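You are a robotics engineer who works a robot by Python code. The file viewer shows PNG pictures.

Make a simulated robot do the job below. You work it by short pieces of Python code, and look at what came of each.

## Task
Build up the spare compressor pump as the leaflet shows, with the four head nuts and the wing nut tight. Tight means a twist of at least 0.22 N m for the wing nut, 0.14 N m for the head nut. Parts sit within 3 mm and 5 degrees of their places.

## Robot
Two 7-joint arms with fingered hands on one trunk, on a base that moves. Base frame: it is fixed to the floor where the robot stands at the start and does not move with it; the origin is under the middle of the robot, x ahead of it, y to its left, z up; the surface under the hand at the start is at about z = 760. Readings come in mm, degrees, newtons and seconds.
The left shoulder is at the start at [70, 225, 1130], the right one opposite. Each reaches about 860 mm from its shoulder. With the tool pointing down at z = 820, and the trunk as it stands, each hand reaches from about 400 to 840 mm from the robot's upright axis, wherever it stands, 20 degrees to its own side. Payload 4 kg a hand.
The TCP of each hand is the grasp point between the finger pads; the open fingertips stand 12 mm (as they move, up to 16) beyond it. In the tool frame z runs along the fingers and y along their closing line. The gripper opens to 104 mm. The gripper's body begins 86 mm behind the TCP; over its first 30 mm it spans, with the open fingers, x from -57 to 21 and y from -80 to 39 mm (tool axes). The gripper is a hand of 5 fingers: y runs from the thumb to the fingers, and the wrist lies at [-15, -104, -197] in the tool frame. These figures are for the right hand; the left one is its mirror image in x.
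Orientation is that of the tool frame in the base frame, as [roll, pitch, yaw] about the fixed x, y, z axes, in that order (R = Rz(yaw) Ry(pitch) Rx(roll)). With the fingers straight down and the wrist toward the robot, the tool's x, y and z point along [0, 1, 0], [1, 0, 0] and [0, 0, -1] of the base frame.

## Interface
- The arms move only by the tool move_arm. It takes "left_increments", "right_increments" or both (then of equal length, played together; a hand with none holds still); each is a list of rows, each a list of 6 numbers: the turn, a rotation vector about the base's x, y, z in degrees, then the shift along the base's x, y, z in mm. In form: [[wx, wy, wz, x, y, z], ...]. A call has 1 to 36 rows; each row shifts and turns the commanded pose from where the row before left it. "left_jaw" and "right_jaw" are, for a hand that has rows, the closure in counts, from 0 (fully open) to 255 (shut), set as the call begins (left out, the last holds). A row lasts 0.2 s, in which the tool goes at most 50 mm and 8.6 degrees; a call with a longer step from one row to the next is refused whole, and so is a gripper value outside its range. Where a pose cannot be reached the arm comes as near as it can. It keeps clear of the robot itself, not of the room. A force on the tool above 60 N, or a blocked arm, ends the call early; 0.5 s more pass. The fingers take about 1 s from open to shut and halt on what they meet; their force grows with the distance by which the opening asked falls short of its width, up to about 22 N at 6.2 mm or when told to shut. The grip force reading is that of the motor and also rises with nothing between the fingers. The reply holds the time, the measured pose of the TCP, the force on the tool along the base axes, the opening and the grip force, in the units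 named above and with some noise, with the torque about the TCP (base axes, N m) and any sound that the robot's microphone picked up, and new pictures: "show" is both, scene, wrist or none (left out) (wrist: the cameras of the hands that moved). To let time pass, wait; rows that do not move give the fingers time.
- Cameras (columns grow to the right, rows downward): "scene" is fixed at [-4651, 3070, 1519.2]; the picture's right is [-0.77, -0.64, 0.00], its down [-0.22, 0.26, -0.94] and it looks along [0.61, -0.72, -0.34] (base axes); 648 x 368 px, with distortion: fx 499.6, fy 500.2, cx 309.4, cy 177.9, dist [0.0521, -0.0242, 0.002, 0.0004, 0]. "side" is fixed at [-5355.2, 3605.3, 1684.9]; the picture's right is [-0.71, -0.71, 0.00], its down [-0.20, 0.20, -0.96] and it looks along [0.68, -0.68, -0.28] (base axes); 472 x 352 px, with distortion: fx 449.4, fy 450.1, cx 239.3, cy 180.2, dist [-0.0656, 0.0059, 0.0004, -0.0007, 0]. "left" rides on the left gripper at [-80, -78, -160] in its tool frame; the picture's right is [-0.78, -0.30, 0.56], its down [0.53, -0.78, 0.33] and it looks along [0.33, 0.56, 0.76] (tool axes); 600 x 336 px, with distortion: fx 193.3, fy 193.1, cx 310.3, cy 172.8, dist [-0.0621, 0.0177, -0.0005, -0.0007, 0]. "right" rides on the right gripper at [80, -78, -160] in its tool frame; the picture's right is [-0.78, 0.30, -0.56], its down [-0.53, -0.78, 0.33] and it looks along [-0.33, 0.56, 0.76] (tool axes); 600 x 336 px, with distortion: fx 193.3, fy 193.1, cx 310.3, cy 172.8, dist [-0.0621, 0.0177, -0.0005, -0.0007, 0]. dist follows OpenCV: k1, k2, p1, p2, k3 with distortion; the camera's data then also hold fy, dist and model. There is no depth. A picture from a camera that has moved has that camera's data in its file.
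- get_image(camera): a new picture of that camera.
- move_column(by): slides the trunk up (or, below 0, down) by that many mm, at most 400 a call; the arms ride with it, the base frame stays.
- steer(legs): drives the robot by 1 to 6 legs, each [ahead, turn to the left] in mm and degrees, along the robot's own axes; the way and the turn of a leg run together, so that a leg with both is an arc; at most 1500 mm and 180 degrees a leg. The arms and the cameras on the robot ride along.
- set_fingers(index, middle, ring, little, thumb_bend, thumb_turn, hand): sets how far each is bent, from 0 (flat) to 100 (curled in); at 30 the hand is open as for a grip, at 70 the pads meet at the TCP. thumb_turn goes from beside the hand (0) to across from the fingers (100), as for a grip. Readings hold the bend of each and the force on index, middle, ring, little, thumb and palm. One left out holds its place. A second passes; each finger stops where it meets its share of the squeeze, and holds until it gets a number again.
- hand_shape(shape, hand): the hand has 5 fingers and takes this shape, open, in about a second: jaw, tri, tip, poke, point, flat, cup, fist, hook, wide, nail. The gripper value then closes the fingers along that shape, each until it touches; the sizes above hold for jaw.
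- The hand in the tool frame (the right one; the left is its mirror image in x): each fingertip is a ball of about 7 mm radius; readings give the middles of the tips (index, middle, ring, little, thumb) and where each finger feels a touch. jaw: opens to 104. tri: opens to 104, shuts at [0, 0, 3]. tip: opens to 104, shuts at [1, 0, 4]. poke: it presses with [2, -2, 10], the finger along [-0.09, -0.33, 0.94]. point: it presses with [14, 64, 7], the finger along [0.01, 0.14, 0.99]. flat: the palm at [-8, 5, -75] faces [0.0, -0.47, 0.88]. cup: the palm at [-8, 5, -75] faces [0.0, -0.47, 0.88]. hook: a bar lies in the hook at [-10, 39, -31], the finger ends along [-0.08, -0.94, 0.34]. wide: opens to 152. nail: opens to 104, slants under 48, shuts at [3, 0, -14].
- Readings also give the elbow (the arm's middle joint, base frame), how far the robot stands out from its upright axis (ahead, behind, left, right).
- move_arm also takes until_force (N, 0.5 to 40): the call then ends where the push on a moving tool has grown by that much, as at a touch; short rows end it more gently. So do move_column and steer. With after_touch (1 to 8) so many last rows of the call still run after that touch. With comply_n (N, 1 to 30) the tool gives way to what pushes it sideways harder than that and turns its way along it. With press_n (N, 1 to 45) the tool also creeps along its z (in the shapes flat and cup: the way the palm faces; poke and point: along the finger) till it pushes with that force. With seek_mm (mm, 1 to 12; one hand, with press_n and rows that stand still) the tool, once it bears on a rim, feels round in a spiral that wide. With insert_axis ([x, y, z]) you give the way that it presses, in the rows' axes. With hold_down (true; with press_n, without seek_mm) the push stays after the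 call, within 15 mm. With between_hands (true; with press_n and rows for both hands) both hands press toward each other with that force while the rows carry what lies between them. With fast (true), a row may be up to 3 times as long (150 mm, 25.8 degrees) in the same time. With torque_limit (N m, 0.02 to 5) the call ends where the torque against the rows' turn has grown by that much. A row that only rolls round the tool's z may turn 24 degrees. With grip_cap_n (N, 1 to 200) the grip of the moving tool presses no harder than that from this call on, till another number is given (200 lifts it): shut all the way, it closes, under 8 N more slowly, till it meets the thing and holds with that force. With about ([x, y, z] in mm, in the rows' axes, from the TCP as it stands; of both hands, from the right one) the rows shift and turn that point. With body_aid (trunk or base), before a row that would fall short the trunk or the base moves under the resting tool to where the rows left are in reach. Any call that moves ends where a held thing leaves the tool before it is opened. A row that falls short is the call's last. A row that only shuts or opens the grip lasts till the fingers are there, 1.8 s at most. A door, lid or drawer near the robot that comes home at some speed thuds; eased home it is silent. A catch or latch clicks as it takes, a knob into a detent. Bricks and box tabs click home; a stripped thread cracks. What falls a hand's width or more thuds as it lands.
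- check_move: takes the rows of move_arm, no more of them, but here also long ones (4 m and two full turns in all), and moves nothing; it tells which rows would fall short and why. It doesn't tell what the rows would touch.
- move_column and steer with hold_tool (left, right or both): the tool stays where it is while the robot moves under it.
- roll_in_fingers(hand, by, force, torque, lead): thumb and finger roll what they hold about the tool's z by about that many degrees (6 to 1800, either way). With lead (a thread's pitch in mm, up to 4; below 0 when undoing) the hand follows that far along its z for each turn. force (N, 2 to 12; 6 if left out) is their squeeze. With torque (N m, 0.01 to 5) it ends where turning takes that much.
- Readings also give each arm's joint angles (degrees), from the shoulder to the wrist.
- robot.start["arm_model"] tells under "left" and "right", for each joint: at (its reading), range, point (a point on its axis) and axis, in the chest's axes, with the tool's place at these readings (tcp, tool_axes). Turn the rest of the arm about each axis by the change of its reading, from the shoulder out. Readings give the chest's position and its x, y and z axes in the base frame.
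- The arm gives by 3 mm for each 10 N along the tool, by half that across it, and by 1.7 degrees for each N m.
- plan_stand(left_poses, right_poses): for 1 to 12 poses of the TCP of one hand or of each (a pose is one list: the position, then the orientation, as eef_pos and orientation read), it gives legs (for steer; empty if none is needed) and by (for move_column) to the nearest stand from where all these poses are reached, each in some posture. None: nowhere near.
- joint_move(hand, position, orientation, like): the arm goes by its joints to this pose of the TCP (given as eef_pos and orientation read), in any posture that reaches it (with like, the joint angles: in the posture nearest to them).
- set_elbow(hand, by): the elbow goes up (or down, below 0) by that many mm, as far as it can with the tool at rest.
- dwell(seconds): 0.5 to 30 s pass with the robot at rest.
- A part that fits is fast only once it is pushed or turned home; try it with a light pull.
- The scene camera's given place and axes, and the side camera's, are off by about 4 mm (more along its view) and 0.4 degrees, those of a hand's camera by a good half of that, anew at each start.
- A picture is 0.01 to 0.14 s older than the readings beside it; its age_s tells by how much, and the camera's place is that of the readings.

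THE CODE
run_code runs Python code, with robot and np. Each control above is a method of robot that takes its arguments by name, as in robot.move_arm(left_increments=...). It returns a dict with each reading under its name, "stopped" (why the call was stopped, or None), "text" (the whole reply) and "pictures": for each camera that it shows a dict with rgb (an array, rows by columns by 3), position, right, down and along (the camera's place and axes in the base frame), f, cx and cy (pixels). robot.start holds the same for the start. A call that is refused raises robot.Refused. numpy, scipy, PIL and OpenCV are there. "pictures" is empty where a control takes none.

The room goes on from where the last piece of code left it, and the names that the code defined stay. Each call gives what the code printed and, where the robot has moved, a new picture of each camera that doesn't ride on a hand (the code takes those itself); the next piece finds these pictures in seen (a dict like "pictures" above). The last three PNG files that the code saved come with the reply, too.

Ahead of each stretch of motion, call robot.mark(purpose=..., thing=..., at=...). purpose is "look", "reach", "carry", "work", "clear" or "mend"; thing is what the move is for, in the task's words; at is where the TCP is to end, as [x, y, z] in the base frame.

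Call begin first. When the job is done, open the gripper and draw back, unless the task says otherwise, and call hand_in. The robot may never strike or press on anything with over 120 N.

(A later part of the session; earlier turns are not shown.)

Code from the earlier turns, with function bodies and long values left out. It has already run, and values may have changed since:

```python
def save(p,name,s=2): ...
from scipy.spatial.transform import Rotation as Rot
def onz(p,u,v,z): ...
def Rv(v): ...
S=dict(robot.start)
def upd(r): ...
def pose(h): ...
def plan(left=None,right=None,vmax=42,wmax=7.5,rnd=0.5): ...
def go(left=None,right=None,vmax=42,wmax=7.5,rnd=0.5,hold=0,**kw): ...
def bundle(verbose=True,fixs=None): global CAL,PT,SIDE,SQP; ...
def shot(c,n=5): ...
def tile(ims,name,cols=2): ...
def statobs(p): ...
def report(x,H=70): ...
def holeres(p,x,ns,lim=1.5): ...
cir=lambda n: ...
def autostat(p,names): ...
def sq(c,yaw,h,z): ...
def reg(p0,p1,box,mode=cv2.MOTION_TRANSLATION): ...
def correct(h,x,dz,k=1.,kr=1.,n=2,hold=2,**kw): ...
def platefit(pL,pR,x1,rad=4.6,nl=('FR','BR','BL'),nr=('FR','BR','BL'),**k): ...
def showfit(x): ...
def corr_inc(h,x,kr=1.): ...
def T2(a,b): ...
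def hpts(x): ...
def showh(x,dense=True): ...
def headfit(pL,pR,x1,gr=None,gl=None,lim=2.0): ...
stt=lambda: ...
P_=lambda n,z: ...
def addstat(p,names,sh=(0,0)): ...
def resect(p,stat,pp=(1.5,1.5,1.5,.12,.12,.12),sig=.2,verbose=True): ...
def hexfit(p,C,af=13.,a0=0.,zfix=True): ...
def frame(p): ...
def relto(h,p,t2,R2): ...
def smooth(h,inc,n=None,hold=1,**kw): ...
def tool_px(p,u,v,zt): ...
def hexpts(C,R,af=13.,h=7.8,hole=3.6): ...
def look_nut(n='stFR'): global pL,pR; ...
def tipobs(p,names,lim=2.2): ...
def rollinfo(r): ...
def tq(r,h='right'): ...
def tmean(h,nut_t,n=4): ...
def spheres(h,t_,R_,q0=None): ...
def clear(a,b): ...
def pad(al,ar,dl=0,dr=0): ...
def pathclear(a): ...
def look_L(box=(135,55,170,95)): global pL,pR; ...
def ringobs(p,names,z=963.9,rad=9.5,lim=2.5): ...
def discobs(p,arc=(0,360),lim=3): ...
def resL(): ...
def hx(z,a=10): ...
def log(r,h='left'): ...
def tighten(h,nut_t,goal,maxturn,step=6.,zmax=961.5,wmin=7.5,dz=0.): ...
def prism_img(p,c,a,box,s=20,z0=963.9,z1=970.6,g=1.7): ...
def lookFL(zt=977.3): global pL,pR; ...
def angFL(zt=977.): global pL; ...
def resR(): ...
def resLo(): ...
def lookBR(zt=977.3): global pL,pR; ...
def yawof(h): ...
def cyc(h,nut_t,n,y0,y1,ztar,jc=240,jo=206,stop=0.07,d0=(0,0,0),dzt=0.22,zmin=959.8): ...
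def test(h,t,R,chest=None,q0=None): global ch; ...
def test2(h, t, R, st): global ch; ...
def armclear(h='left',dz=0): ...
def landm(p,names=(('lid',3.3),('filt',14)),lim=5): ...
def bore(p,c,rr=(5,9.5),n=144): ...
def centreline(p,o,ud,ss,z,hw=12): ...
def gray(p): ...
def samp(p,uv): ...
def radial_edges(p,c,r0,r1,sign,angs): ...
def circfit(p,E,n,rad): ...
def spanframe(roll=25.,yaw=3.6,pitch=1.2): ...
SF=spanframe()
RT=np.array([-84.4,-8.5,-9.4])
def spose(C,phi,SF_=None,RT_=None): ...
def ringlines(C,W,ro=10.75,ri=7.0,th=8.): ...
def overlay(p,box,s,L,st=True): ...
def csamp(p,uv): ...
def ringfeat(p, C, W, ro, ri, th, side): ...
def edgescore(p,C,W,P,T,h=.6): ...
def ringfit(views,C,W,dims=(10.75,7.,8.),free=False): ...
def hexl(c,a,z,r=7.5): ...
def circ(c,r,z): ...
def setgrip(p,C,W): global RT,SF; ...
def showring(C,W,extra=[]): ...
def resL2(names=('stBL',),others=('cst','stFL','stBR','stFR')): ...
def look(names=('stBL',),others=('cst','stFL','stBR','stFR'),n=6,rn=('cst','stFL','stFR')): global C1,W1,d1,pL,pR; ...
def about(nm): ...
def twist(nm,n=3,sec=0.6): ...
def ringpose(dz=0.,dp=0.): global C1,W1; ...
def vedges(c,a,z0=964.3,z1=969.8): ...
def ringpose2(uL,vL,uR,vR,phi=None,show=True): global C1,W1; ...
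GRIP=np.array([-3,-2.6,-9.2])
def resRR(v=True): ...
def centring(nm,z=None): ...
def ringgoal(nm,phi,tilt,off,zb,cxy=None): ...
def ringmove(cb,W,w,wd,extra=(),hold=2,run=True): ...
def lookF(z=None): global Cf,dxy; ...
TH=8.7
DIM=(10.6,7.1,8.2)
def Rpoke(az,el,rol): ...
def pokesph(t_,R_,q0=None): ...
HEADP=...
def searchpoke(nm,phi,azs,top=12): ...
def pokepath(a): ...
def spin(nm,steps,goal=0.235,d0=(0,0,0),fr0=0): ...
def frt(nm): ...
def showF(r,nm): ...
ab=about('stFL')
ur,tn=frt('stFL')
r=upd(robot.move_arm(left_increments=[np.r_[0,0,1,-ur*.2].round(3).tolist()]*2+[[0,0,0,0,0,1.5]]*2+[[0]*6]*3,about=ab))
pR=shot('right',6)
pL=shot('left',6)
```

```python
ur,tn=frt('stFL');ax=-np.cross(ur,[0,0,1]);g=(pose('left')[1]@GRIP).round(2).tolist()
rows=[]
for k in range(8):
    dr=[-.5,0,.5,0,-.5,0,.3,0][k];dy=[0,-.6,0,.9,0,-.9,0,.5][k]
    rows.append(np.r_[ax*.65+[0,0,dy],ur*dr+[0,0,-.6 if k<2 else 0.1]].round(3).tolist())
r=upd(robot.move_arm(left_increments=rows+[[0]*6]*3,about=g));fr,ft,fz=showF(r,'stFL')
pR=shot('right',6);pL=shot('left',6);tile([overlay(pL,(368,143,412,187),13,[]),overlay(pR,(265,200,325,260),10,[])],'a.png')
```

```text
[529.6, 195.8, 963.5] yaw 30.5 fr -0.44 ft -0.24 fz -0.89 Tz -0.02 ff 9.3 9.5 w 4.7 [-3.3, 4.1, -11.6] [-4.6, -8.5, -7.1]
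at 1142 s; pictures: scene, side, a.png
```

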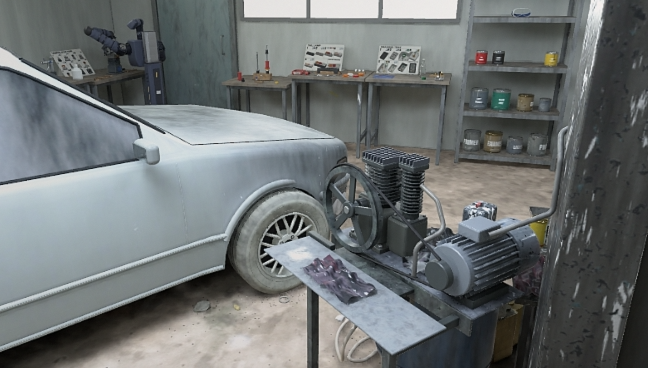

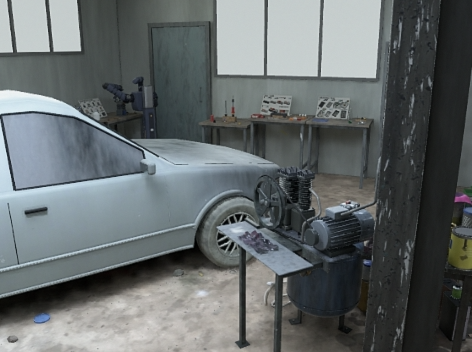

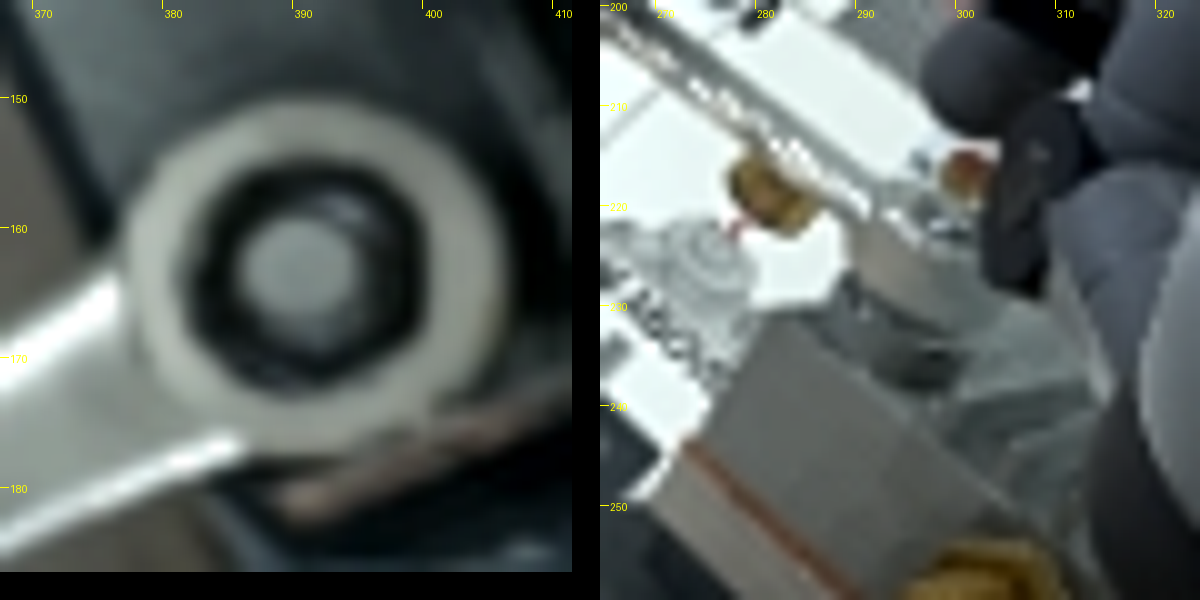

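```python
ur,tn=frt('stFL');ax=-np.cross(ur,[0,0,1]);g=(pose('left')[1]@GRIP).round(2).tolist()
rows=[]
for k in range(8):
    dr=[-.4,0,-.2,0,.3,0,-.3,0][k];dy=[0,0,0,.4,0,-.6,0,.3][k]
    rows.append(np.r_[ax*.3+[0,0,dy+(.35 if k<2 else 0)],ur*dr-tn*(.5 if k<2 else 0)+[0,0,.3 if k<2 else .75]].round(3).tolist())
r=upd(robot.move_arm(left_increments=rows+[[0]*6]*3,about=g));fr,ft,fz=showF(r,'stFL')
pR=shot('right',6);pL=shot('left',6);tile([overlay(pL,(368,143,412,187),13,[]),overlay(pR,(265,200,325,260),10,[])],'a.png')
```

```text
[528.3, 194.6, 969.6] yaw 31.5 fr -0.04 ft 0.16 fz -1.09 Tz 0.04 ff 9.5 9.2 w 4.7 [-2.8, 4.2, -11.4] [-0.6, -9.4, -7.2]
at 1145 s; pictures: scene, side, a.png
```

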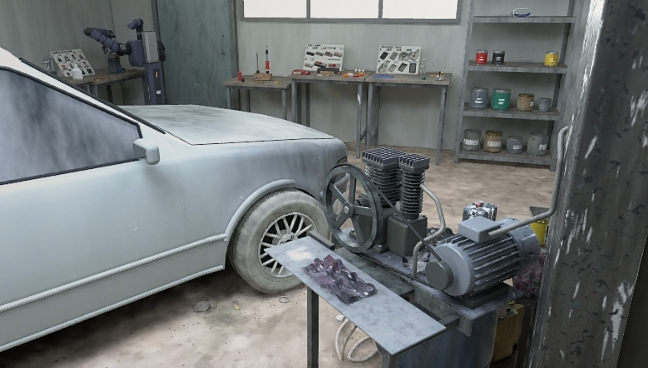

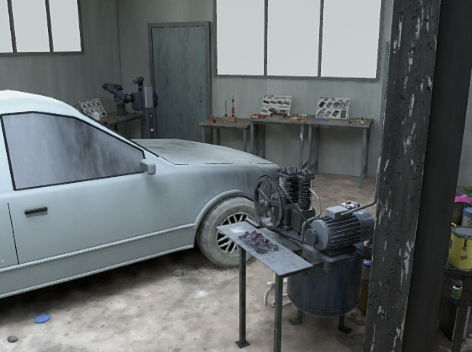

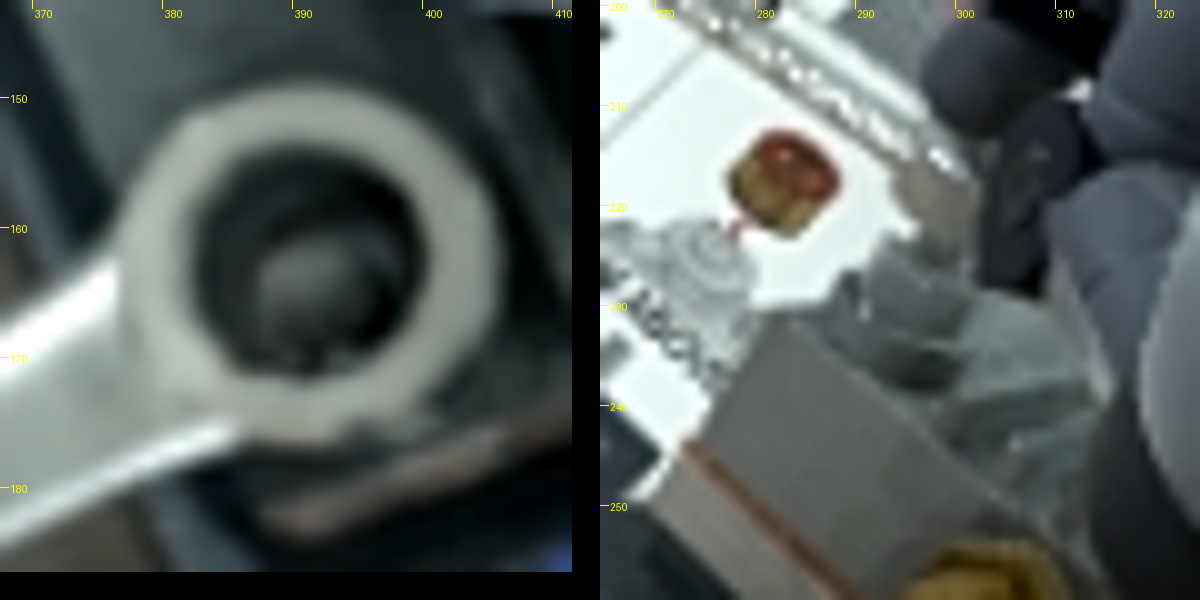

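```python
pL=shot('left',8);resect(pL,discobs(pL,lim=6)*2,verbose=False);resect(pL,discobs(pL)*2+tipobs(pL,['stBL','cst','stBR'],lim=2))
t_,R_=frame(pL);Cm=onz(pL,391.3,162.8,982.9);G=t_+R_@GRIP;W=R_@SF
ux=G-(Cm-3.9*W[:,2]);print(Cm,np.linalg.norm(ux));ux/=np.linalg.norm(ux);n=W[:,2]-ux*(ux@W[:,2]);n/=np.linalg.norm(n);W1=np.stack([ux,np.cross(n,ux),n],1);C1=Cm;print(n,np.degrees(np.arctan2(ux[1],ux[0])))
setgrip(pL,C1,W1)
tile([overlay(pL,(290,135,410,225),6,ringlines(C1,W1,*DIM)),overlay(pR,(220,160,340,250),6,ringlines(C1,W1,*DIM))],'a.png')
for ph in (65,35,5):
    print('phi',ph);searchpoke('stBR',ph,range(-165,-44,15),top=6)
print([ (ph,test2('left',*spose(np.r_[PT['stBR'][:2],973],ph),(160,-1,0,1043))[0]) for ph in range(65,-91,-25)])
```

```text
resect [0.86, -0.56, 1.69, -0.08, -0.12, 0.13] disc(-0.3,0.0) disc(-0.3,0.0) stBL(0.1,-0.0) cst(0.2,-0.2) stBR(0.1,0.3)
[570.  120.8 982.9] 82.23793833188276
[-0.  0.  1.] 117.43253346849419
RT [-84.3, -10.6, -15.4] n [0.054, -0.304, -0.951] u [0.996, 0.083, 0.03]
phi 65
left margin 33 [690. 163. 965.]
(np.float64(29.362164317456923), -75, 65, 60, 31, 18, 30, 33, [540.0, 3.0, 1100.0])
(np.float64(28.771005728134913), -60, 55, 60, 30, 18, 41, 33, [580.0, -42.0, 1087.0])
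(np.float64(28.094560868109763), -90, 65, 30, 32, 18, 34, 18, [542.0, -26.0, 1070.0])
(np.float64(27.711994062660523), -45, 35, 60, 28, 18, 49, 51, [642.0, -80.0, 1051.0])
(np.float64(27.506735020504454), -105, 65, 0, 30, 17, 41, 14, [556.0, -49.0, 1049.0])
(np.float64(27.140714082740757), -120, 65, 0, 33, 17, 30, 11, [520.0, -16.0, 1049.0])
phi 35
left margin 36 [724. 135. 965.]
(np.float64(26.389932165657427), -90, 65, 60, 26, 17, 24, 41, [526.0, 32.0, 1100.0])
(np.float64(24.8198721869789), -105, 65, 30, 25, 19, 26, 24, [521.0, 3.0, 1070.0])
(np.float64(24.1050653862674), -75, 45, 60, 24, 18, 31, 39, [557.0, -38.0, 1070.0])
(np.float64(23.694389330592777), -120, 55, 0, 28, 15, 29, 5, [524.0, -30.0, 1018.0])
(np.float64(23.329624808421773), -90, 55, 60, 30, 15, 22, 42, [526.0, 12.0, 1087.0])
(np.float64(23.259635041514187), -135, 55, -30, 23, 15, 35, 18, [539.0, -48.0, 1009.0])
phi 5
left margin 34 [740.  94. 965.]
(np.float64(20.489061229421953), -150, 45, -30, 22, 13, 24, 25, [508.0, -19.0, 975.0])
(np.float64(18.4333196711776), -165, 45, -60, 18, 12, 27, 39, [521.0, -37.0, 992.0])
(np.float64(17.08925834055042), -105, 55, 60, 20, 11, 18, 52, [512.0, 43.0, 1087.0])
(np.float64(16.91283861651358), -165, 55, -30, 23, 11, 19, 31, [488.0, 28.0, 1009.0])
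(np.float64(16.39023050582128), -150, 35, -60, 23, 10, 35, 46, [560.0, -71.0, 961.0])
(np.float64(16.240060159152577), -135, 35, -30, 16, 12, 35, 29, [545.0, -55.0, 941.0])
[(65, 'm33 leaf146 pump18'), (40, 'm36 leaf171 pump34'), (15, 'm35 leaf191 pump46'), (-10, 'm32 leaf220 pump55'), (-35, 'm25 leaf236 pump51'), (-60, 'm21 leaf257 pump41'), (-85, 'm-229 leaf289 pump28')]
at 1145 s; pictures: a.png
```

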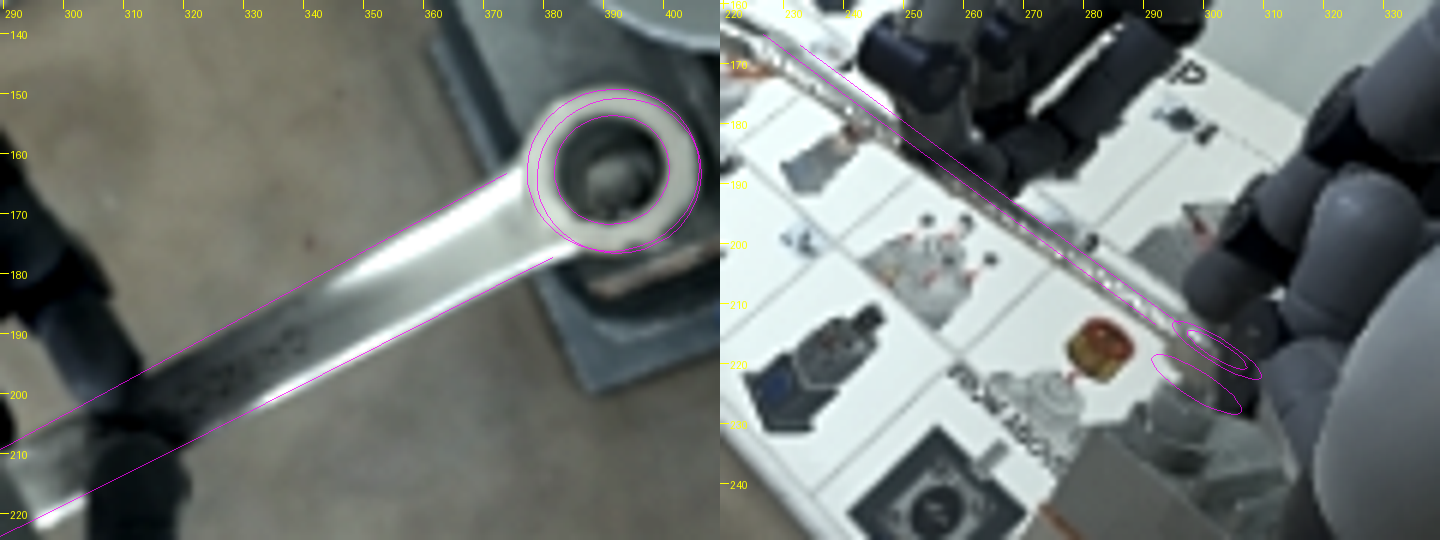

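```python
print('BR angle',hexfit(pL,np.r_[PT['stBR'][:2],970.3],a0=35))
phB=65.
uh=np.array([np.cos(np.radians(phB)),np.sin(np.radians(phB)),0]);B=np.r_[PT['stBR'][:2],977.2+7]+17*uh
Rp=Rpoke(-105,60,5);tp=B-Rp@np.array([2.3,0.5,3.]);dv=np.array([np.cos(np.radians(-105)),np.sin(np.radians(-105)),0])
t_,R_=frame(pL);off=np.clip(pose('left')[0]-t_,-1.2,1.2);print(off)
WPl=[spose([569.5,121,998],117),spose([594,146,1003],100),spose([642,152,1003],78),spose([660,115,1001],67),spose([654.6,86.5,996],phB),spose([654.6,85.8,988.5],phB)]
WPl=[(w[0]+off,w[1]) for w in WPl]
t0,R0=pose('right')
WPr=[(t0+[0,-45,10],R0),(np.array([585,15,1018.]),Rp),(np.array([635,20,1014.]),Rp),(tp+dv*50+[0,0,22],Rp)]
a=plan(left=WPl,right=WPr,vmax=22,wmax=5.5,rnd=.5)
def bothpath(a):
    P={h:list(pose(h)) for h in('left','right')};q=S['right_joint angles'];ql=S['left_joint angles'];o=[];HP=(HEADP,np.zeros(len(HEADP)))
    for i in range(len(a['left_increments'])):
        for h in P: row=np.array(a[h+'_increments'][i]);P[h]=[P[h][0]+row[3:],Rv(row[:3])@P[h][1]]
        s=pokesph(*P['right'],q);q=s[3];sl=spheres('left',*P['left'],ql);ql=sl[3];rc=P['left'][0]+P['left'][1]@RT
        o.append((round(clear(s,sl)),round(clear(s,HP)),round(clear(sl,HP)),rc.round().astype(int).tolist()))
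    return o
print(bothpath(a));print(robot.check_move(**a)['text'][:100])
```

```text
BR angle [ 0.2  0.3 35.1 13.5]
[-1.2 -1.2  0.4]
[(54, 49, 52, [568, 120, 989]), (67, 55, 55, [571, 122, 997]), (84, 63, 57, [579, 129, 1000]), (100, 69, 58, [586, 137, 1002]), (113, 68, 57, [595, 144, 1003]), (120, 66, 54, [607, 145, 1003]), (126, 66, 54, [619, 147, 1003]), (132, 66, 59, [631, 148, 1003]), (130, 66, 63, [642, 146, 1003]), (119, 67, 63, [649, 132, 1002]), (104, 66, 57, [656, 117, 1001]), (85, 58, 49, [656, 99, 998]), (70, 53, 41, [654, 88, 992]), (64, 51, 37, [653, 85, 989])]
every row is in reach
left fingertips at the last pose, as now bent (base frame): [[698.0, 154.0, 98
at 1145 s; pictures: scene, side
```

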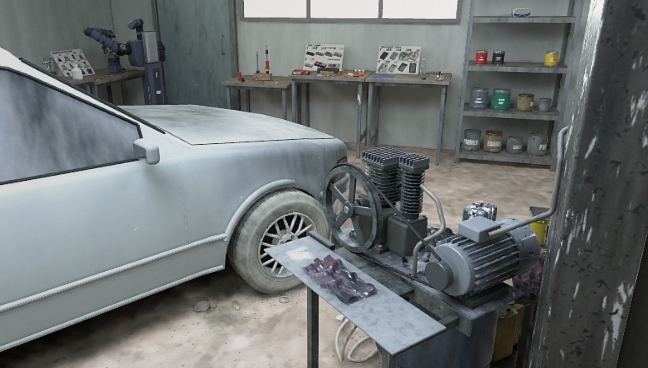

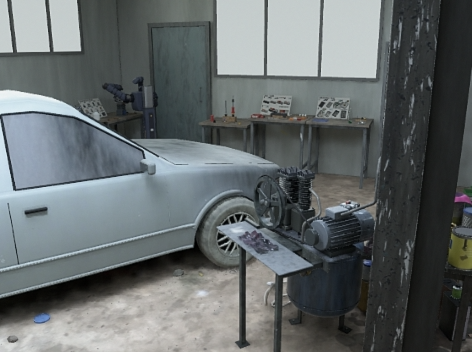

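```python
robot.mark(purpose="carry",thing="ring spanner to back-right head nut",at=WPl[-1][0].round().tolist())
r=go(left=WPl,right=WPr,vmax=19,wmax=5,rnd=.5);log(r)
pL=shot('left',8);pR=shot('right',8)
resect(pL,discobs(pL,lim=6)*2+tipobs(pL,['stBR'],lim=3),verbose=False);resect(pL,discobs(pL)*2+tipobs(pL,['stBR','stBL','cst','stFL'],lim=1.5))
t_,R_=frame(pL);C1=t_+R_@RT;W1=R_@SF;print(C1,W1[:,2].round(3).tolist())
save(pL,'b.png');save(pR,'c.png');showring(C1,W1,[circ(PT['stBR'],3.5,977.3)])
```

```text
t 1148.4 stopped None
  left [687.4, 162.5, 975.3] [-161.9, -3.3, 69.0] F [-0.6, 0.9, -0.9] T [0.0, -0.02, 0.0] w 4.7 g 9.6 ff [9.3, 0.1, 0.0, 0.0, 9.1, 0.1]
  right [649.5, 49.8, 1007.5] [130.6, -6.2, 164.9] F [0.1, 0.3, 0.4] T [-0.02, 0.0, -0.03] w 0.3 g 0.1 ff [0.1, 0.0, 0.0, 0.1, 0.0, 0.1]
t1148.4 [687.4, 162.5, 975.3] yaw-21.0 F [-0.6, 0.9, -0.9] T [0.0, -0.02, 0.0] w 4.7 g 9.6 ff 9.3 9.1 tips [-4.0, 7.4, -12.5] [-3.2, -13.1, -14.4] touch [-1.9, 3.7, -12.0] [-2.2, -9.3, -6.7] 
resect [-1.01, -0.18, 2.3, -0.12, 0.15, -0.19] disc(-0.0,-0.1) disc(-0.0,-0.1) stBR(-0.8,0.6) stBL(1.0,-0.3) cst(-0.3,0.0) stFL(0.6,0.2)
[654.4  85.  986.6] [0.011, -0.004, 1.0]
at 1148 s; pictures: scene, side, b.png, c.png, a.png
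```

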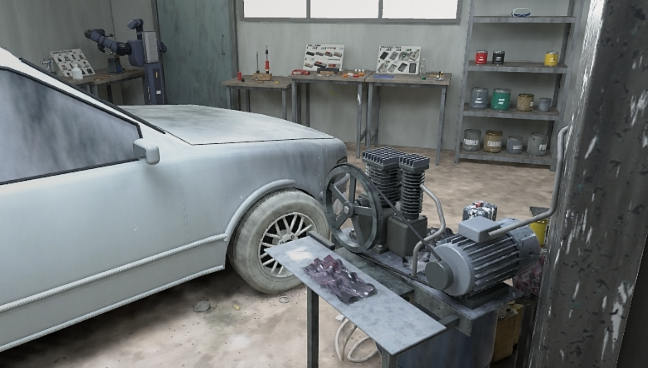

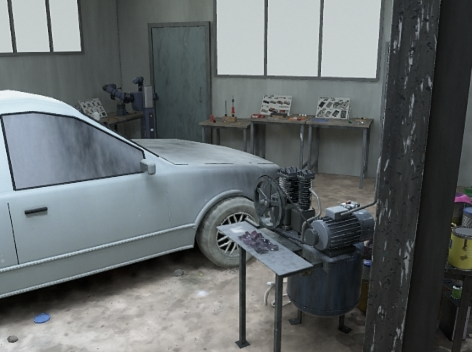

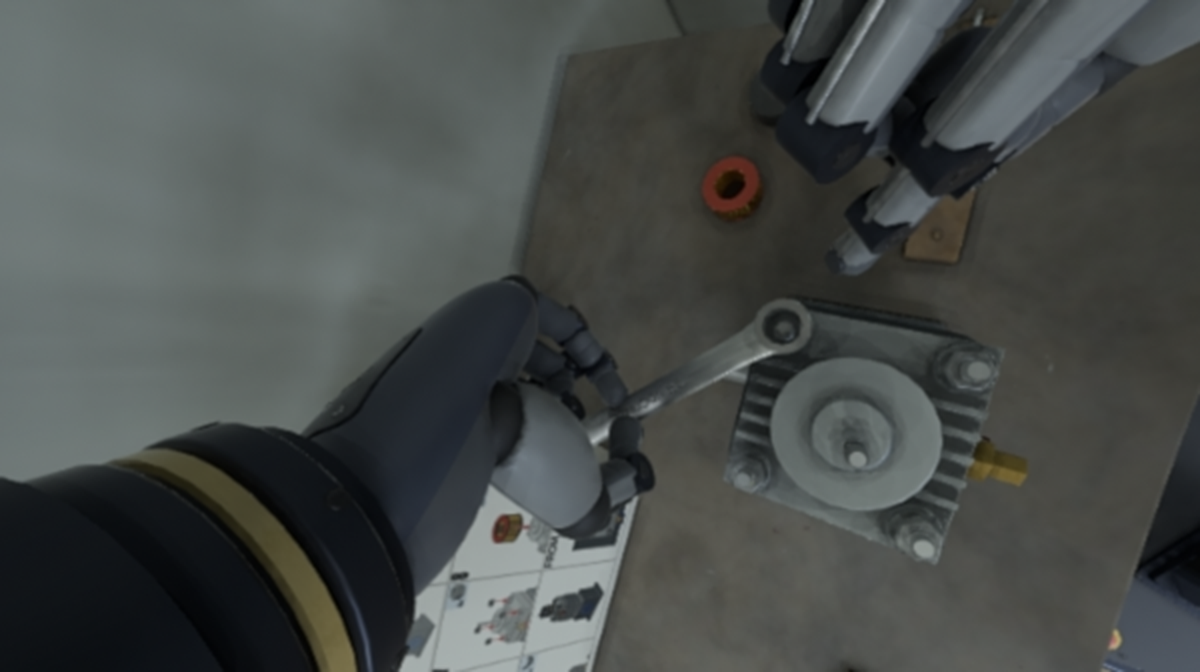

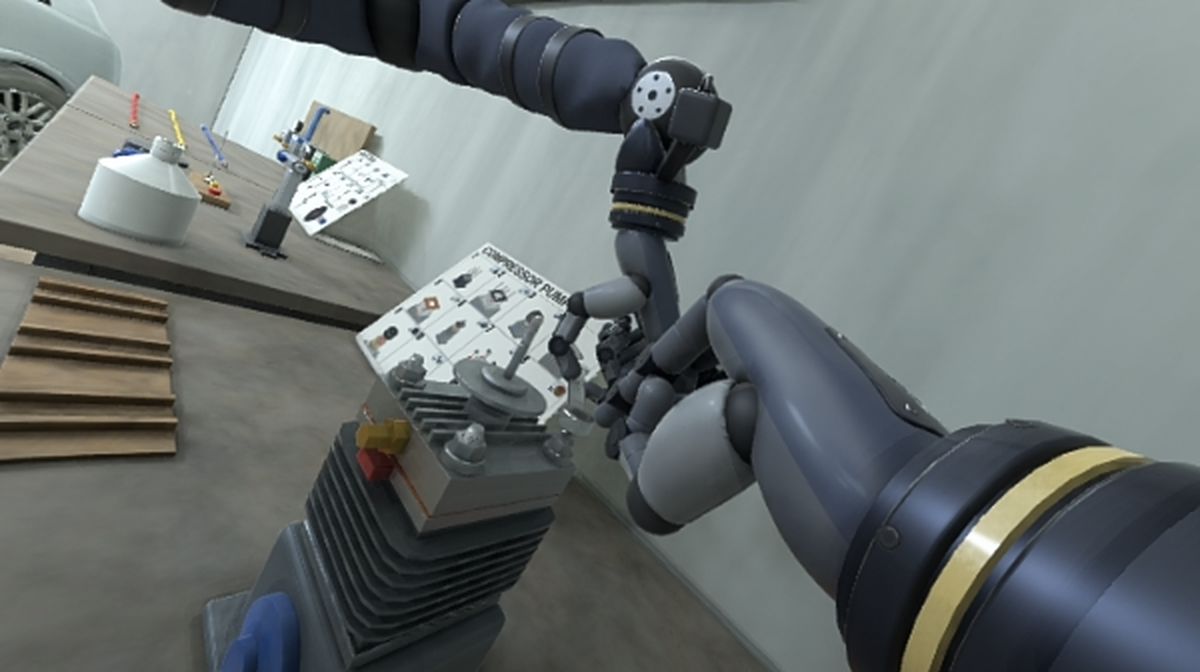

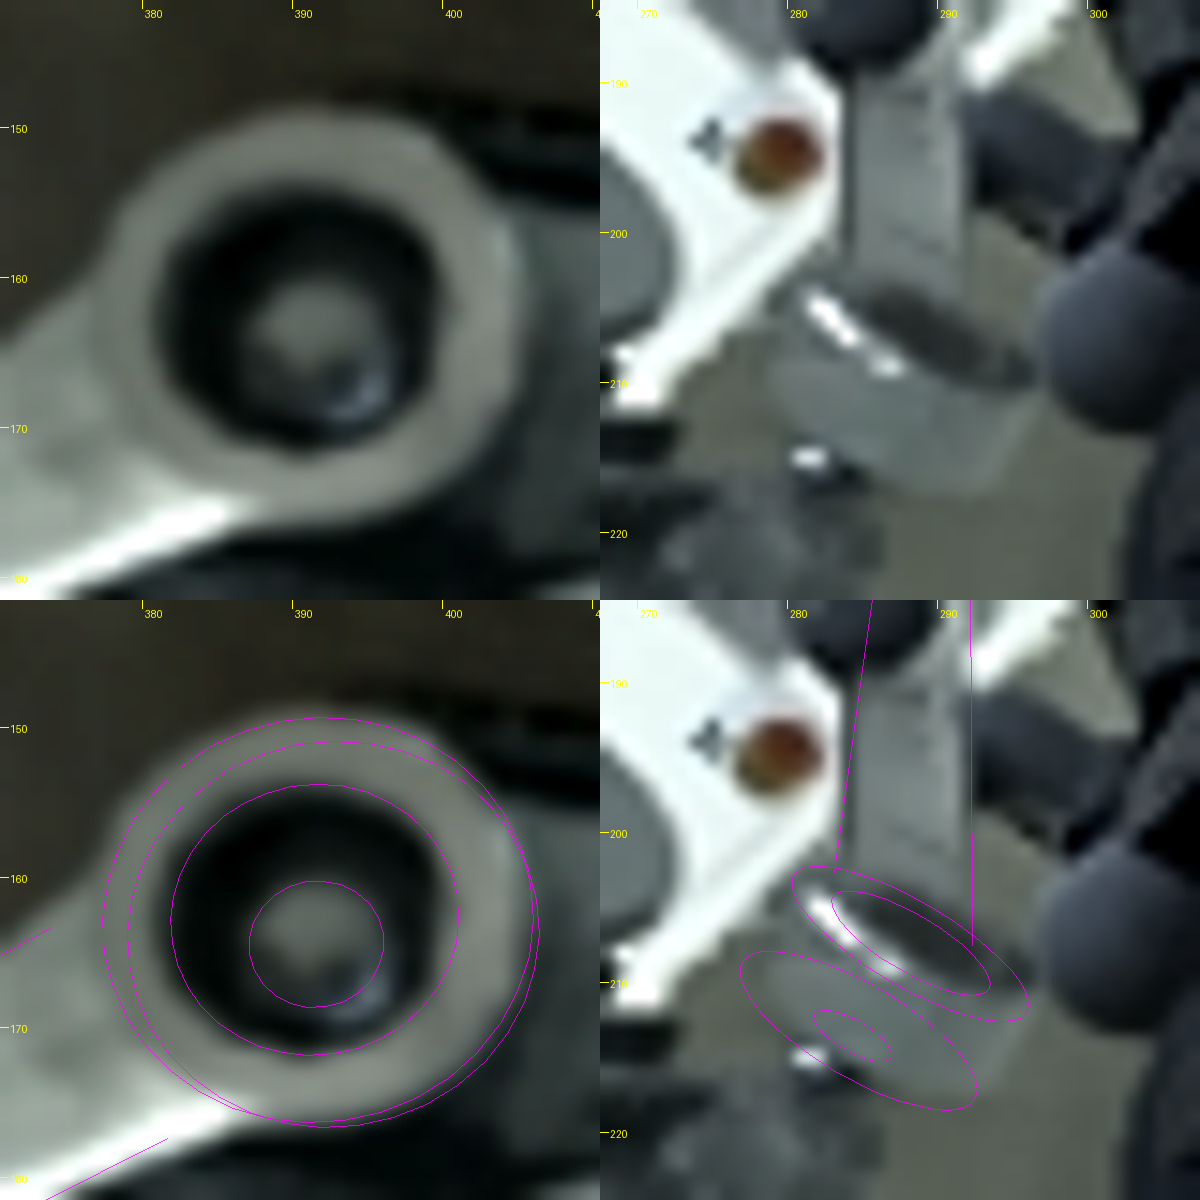

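```python
def lookB(n=8):
    global pL,pR,C1,W1
    pL=shot('left',n);pR=shot('right',n)
    resect(pL,discobs(pL,lim=6)*2,verbose=False);resect(pL,discobs(pL)*2+tipobs(pL,['stFR','cst','stFL'],lim=3)+tipobs(pL,['stBL'],lim=1.5))
    resect(pR,discobs(pR,lim=5)*2,verbose=False);resect(pR,discobs(pR)*2+tipobs(pR,['stFR','cst','stFL'],lim=2))
    t_,R_=frame(pL);C1=t_+R_@RT;W1=R_@SF;print('pred',C1.round(2).tolist(),W1[:,2].round(3).tolist(),'phi %.1f'%np.degrees(np.arctan2(W1[1,0],W1[0,0])))
lookB(10)
ringpose2(390.5,162.7,288.9,206.9,show=False)
c_,w_,_=ringfit([(pL,False,1),(pR,True,1.5)],C1,W1,dims=DIM);print(c_.round(2),w_[:,2].round(3).tolist())
showring(c_,w_,[circ(PT['stBR'],3.5,977.3)])
```

```text
resect [-1.42, -0.39, 1.51, -0.02, 0.18, -0.07] disc(-0.3,-0.0) disc(-0.3,-0.0) stFR(0.2,0.2) cst(-0.3,-0.0) stFL(0.5,-0.1) stBL(1.0,0.0)
resect [0.41, -0.78, 0.32, -0.02, -0.04, 0.0] disc(-0.0,0.4) disc(-0.0,0.4) stFR(0.2,-0.1) cst(-0.1,-0.1) stFL(-0.0,-0.4)
pred [654.51, 84.66, 987.46] [0.011, -0.004, 1.0] phi 65.1
tri [654.9  85.  988.1] [[0.0, 0.1], [0.1, 0.0]] len 81.3
from grip: n [0.014, 0.004, 1.0] phi 65.3
-16.058 [-0.38, -0.18, 0.5, -6.6, -1.7]
-15.367 [-0.15, -0.24, 0.6, -1.59, 1.39]
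-15.366 [-0.11, -0.26, 0.51, -0.95, 1.42]
[654.6  84.8 988.6] [-0.103, 0.025, 0.994]
at 1148 s; pictures: a.png
```

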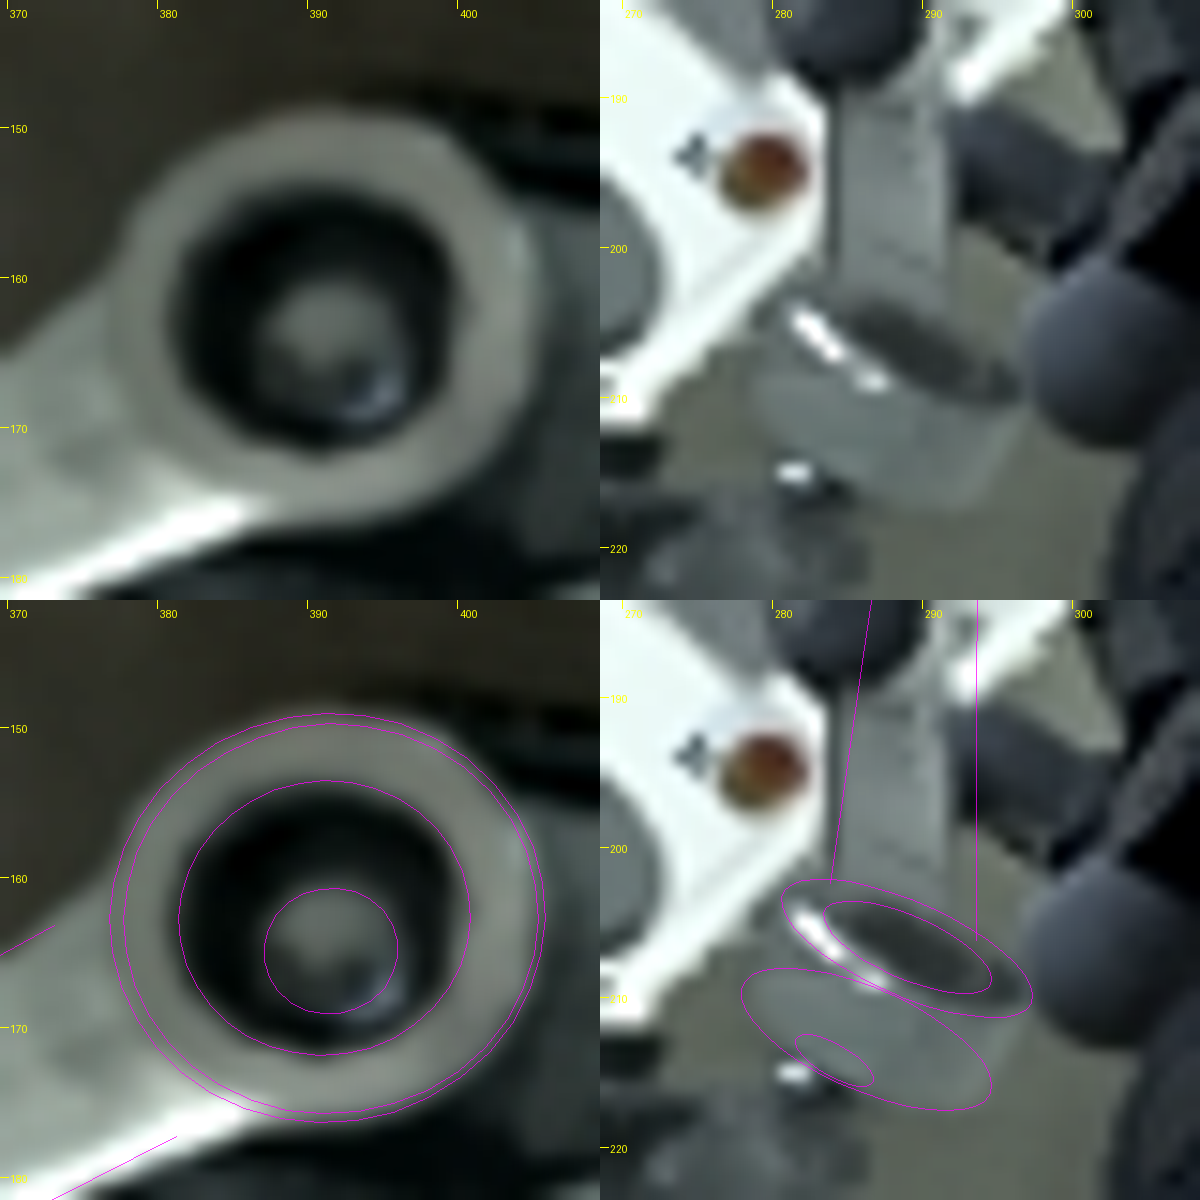

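```python
setgrip(pL,np.array([654.75,84.9,988.3]),W1@Rv([-3.5,0,0]))
cb,Wg=ringgoal('stBR',65.2,0,0,971.3)
robot.mark(purpose="work",thing="ring spanner onto back-right head nut",at=[688,163,962])
t_,R_=frame(pL);Wc=R_@SF;Cb=t_+R_@RT-TH*Wc[:,2];d=cb-Cb;rv=Rot.from_matrix(Wg@Wc.T).as_rotvec(degrees=True);print(d,rv)
rows=[np.r_[rv*.5,d[:2]*.7,d[2]*.15],np.r_[rv*.5,d[:2]*.3,d[2]*.35],np.r_[0,0,0,0,0,d[2]*.35],np.r_[0,0,0,0,0,d[2]*.15]]
r=upd(robot.move_arm(left_increments=[x.round(3).tolist() for x in rows]+[[0]*6]*2,about=(Cb-t_).round(2).tolist()));log(r)
lookB();dxy,Cf=centring('stBR');showring(C1,W1,[circ(PT['stBR'],3.5,977.3)])
```

```text
RT [-83.9, -10.7, -16.2] n [0.066, -0.361, -0.93] u [0.996, 0.083, 0.039]
[-0.5  1.2 -8.3] [ 1.7  2.4 -0.1]
t1149.8 [688.1, 164.3, 968.4] yaw-21.6 F [0.44, -0.09, -0.54] T [0.01, -0.02, -0.03] w 4.9 g 10.2 ff 9.9 9.5 tips [-4.0, 7.4, -12.5] [-3.2, -13.1, -14.4] touch [-3.3, 3.4, -12.2] [-2.5, -9.7, -7.1] 
resect [-0.34, -0.14, 0.25, 0.06, 0.05, -0.19] disc(-0.6,-0.1) disc(-0.6,-0.1) stFR(0.1,0.0) cst(-0.0,0.3) stFL(0.4,-0.1) stBL(0.6,0.0)
resect [0.44, -0.75, 0.28, -0.02, -0.05, 0.01] disc(-0.0,0.4) disc(-0.0,0.4) stFR(0.3,-0.2) cst(-0.1,-0.1) stFL(-0.1,-0.4)
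pred [654.18, 85.9, 980.38] [-0.001, -0.001, 1.0] phi 64.8
ring fit [-0.65, 1.16, 0.0, 0.7] bottom [653.55, 87.07, 972.58] stud [654.74, 85.83, 977.35] r3.2 move by [1.19, -1.24]
at 1150 s; pictures: scene, side, a.png
```

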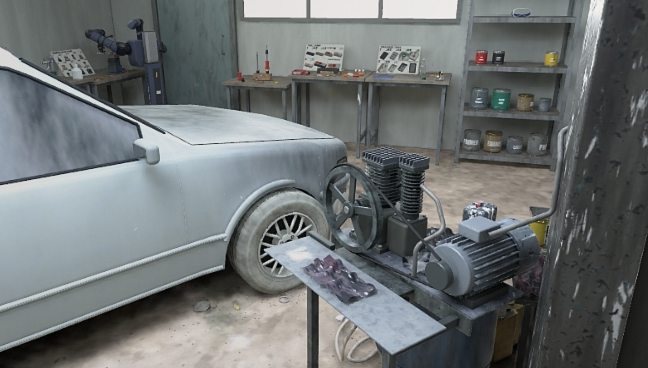

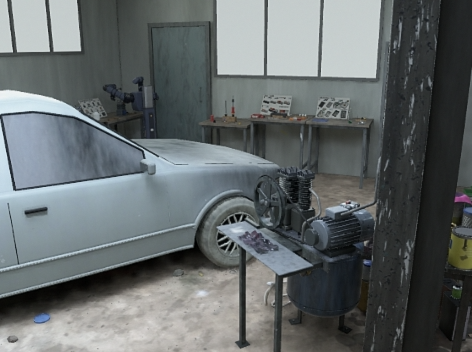

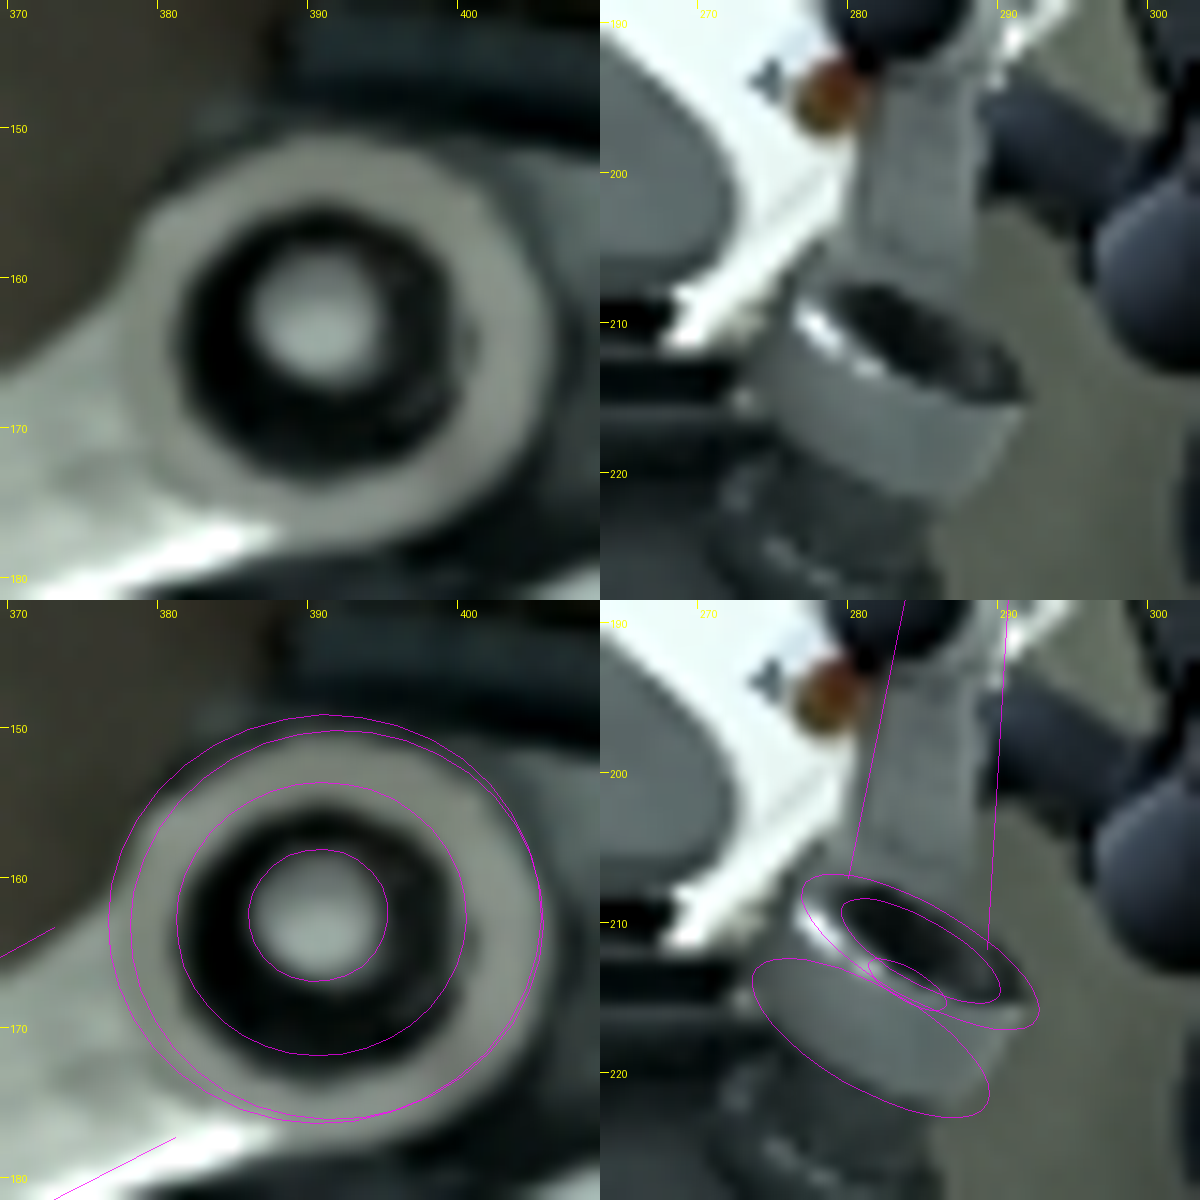

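```python
r=upd(robot.move_arm(left_increments=[[0,0,0,.9,-.8,-.2],[0,0,0,.43,-.35,-.6],[0,0,0,0,0,-.7]]+[[0]*6]*2));log(r)
lookB();dxy,Cf=centring('stBR');showring(Cf,W1,[circ(PT['stBR'],3.5,977.3)])
```

```text
t1150.8 [689.7, 163.3, 966.7] yaw-21.6 F [-0.11, -0.05, -0.66] T [0.01, 0.02, 0.03] w 4.9 g 9.6 ff 9.8 9.5 tips [-4.0, 7.4, -12.5] [-3.2, -13.1, -14.4] touch [-2.6, 4.0, -12.1] [-3.0, -8.8, -7.4] 
resect [-1.03, 0.28, 1.36, 0.08, 0.22, -0.07] disc(-0.4,-0.1) disc(-0.4,-0.1) stFR(0.3,0.3) cst(-0.4,0.2) stFL(0.7,-0.2) stBL(0.9,-0.0)
resect [0.44, -0.79, 0.28, -0.03, -0.05, 0.01] disc(-0.0,0.4) disc(-0.0,0.4) stFR(0.3,-0.2) cst(-0.1,-0.1) stFL(-0.1,-0.4)
pred [656.16, 85.2, 979.41] [-0.001, 0.0, 1.0] phi 64.8
ring fit [-0.62, 1.16, 0.03, 0.58] bottom [655.54, 86.36, 971.61] stud [655.25, 85.89, 977.35] r3.1 move by [-0.29, -0.47]
at 1151 s; pictures: scene, side, a.png
```

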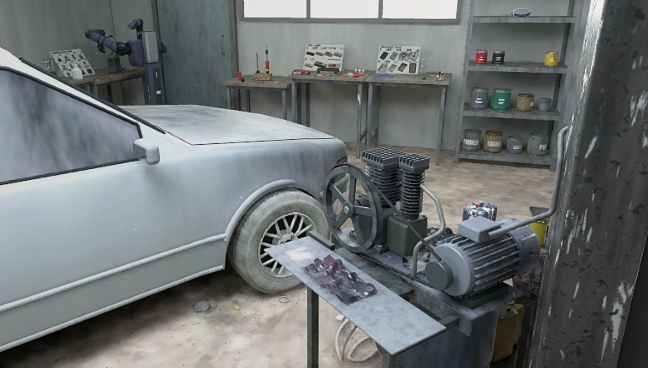

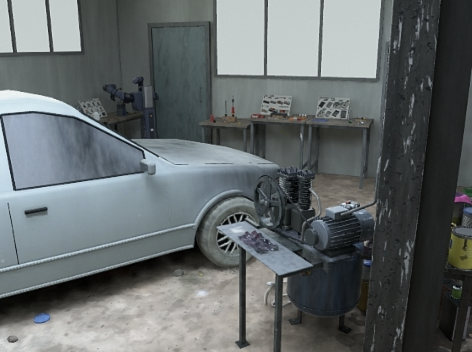

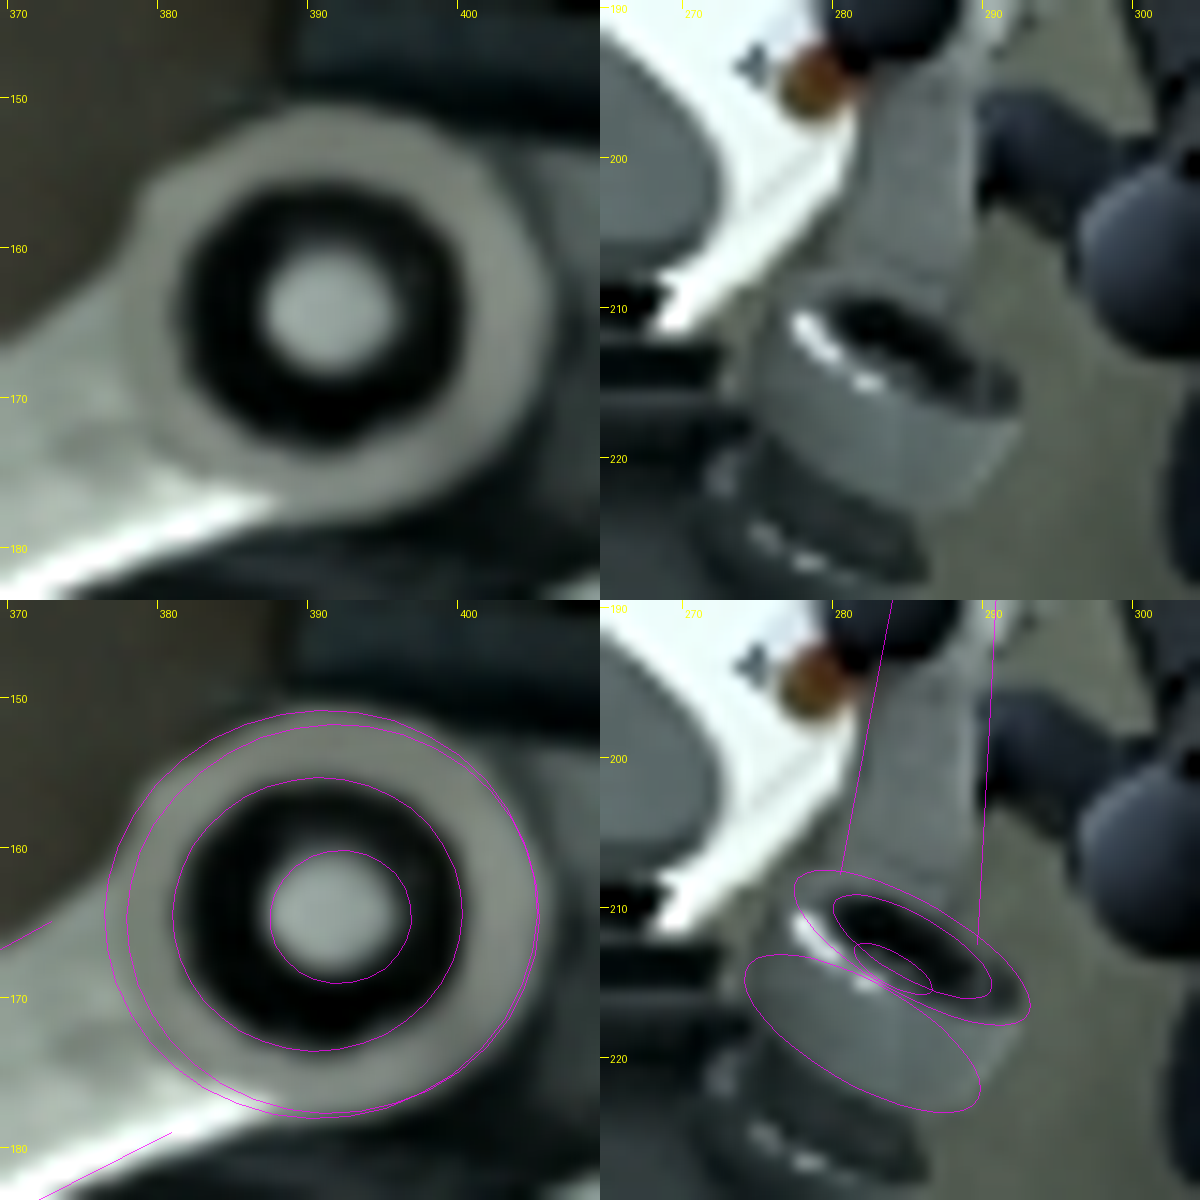

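```python
pRa=pR
r=upd(robot.move_arm(left_increments=[[0,0,0,-.08,-.15,-1],[0,0,0,0,0,-1],[0,0,0,0,0,-1]]+[[0]*6]*2));log(r)
lookB();dxy,Cf=centring('stBR');showring(Cf,W1,[circ(PT['stBR'],3.5,977.3)])
```

```text
t1151.9 [688.9, 162.9, 963.0] yaw-21.5 F [0.61, 0.92, -0.75] T [0.0, 0.0, -0.03] w 4.9 g 10.4 ff 10.0 9.6 tips [-4.0, 9.1, -13.6] [-2.1, -13.7, -14.5] touch [-3.6, 3.4, -11.9] [-3.5, -9.0, -6.3] 
resect [-0.95, -1.24, 0.47, 0.04, 0.25, -0.13] disc(-0.3,-0.1) disc(-0.3,-0.1) stFR(0.4,0.1) cst(-0.6,0.1) stFL(0.6,-0.2) stBL(0.9,0.1)
resect [0.62, -0.83, -0.04, -0.02, -0.04, 0.01] disc(-0.1,0.4) disc(-0.1,0.4) stFR(0.2,-0.1) cst(-0.1,-0.1) stFL(-0.0,-0.4)
pred [655.73, 84.6, 976.34] [0.0, 0.001, 1.0] phi 64.9
ring fit [-0.28, 1.39, 0.14, 0.64] bottom [655.45, 85.98, 968.54] stud [655.26, 85.89, 977.35] r3.1 move by [-0.18, -0.09]
at 1152 s; pictures: scene, side, a.png
```

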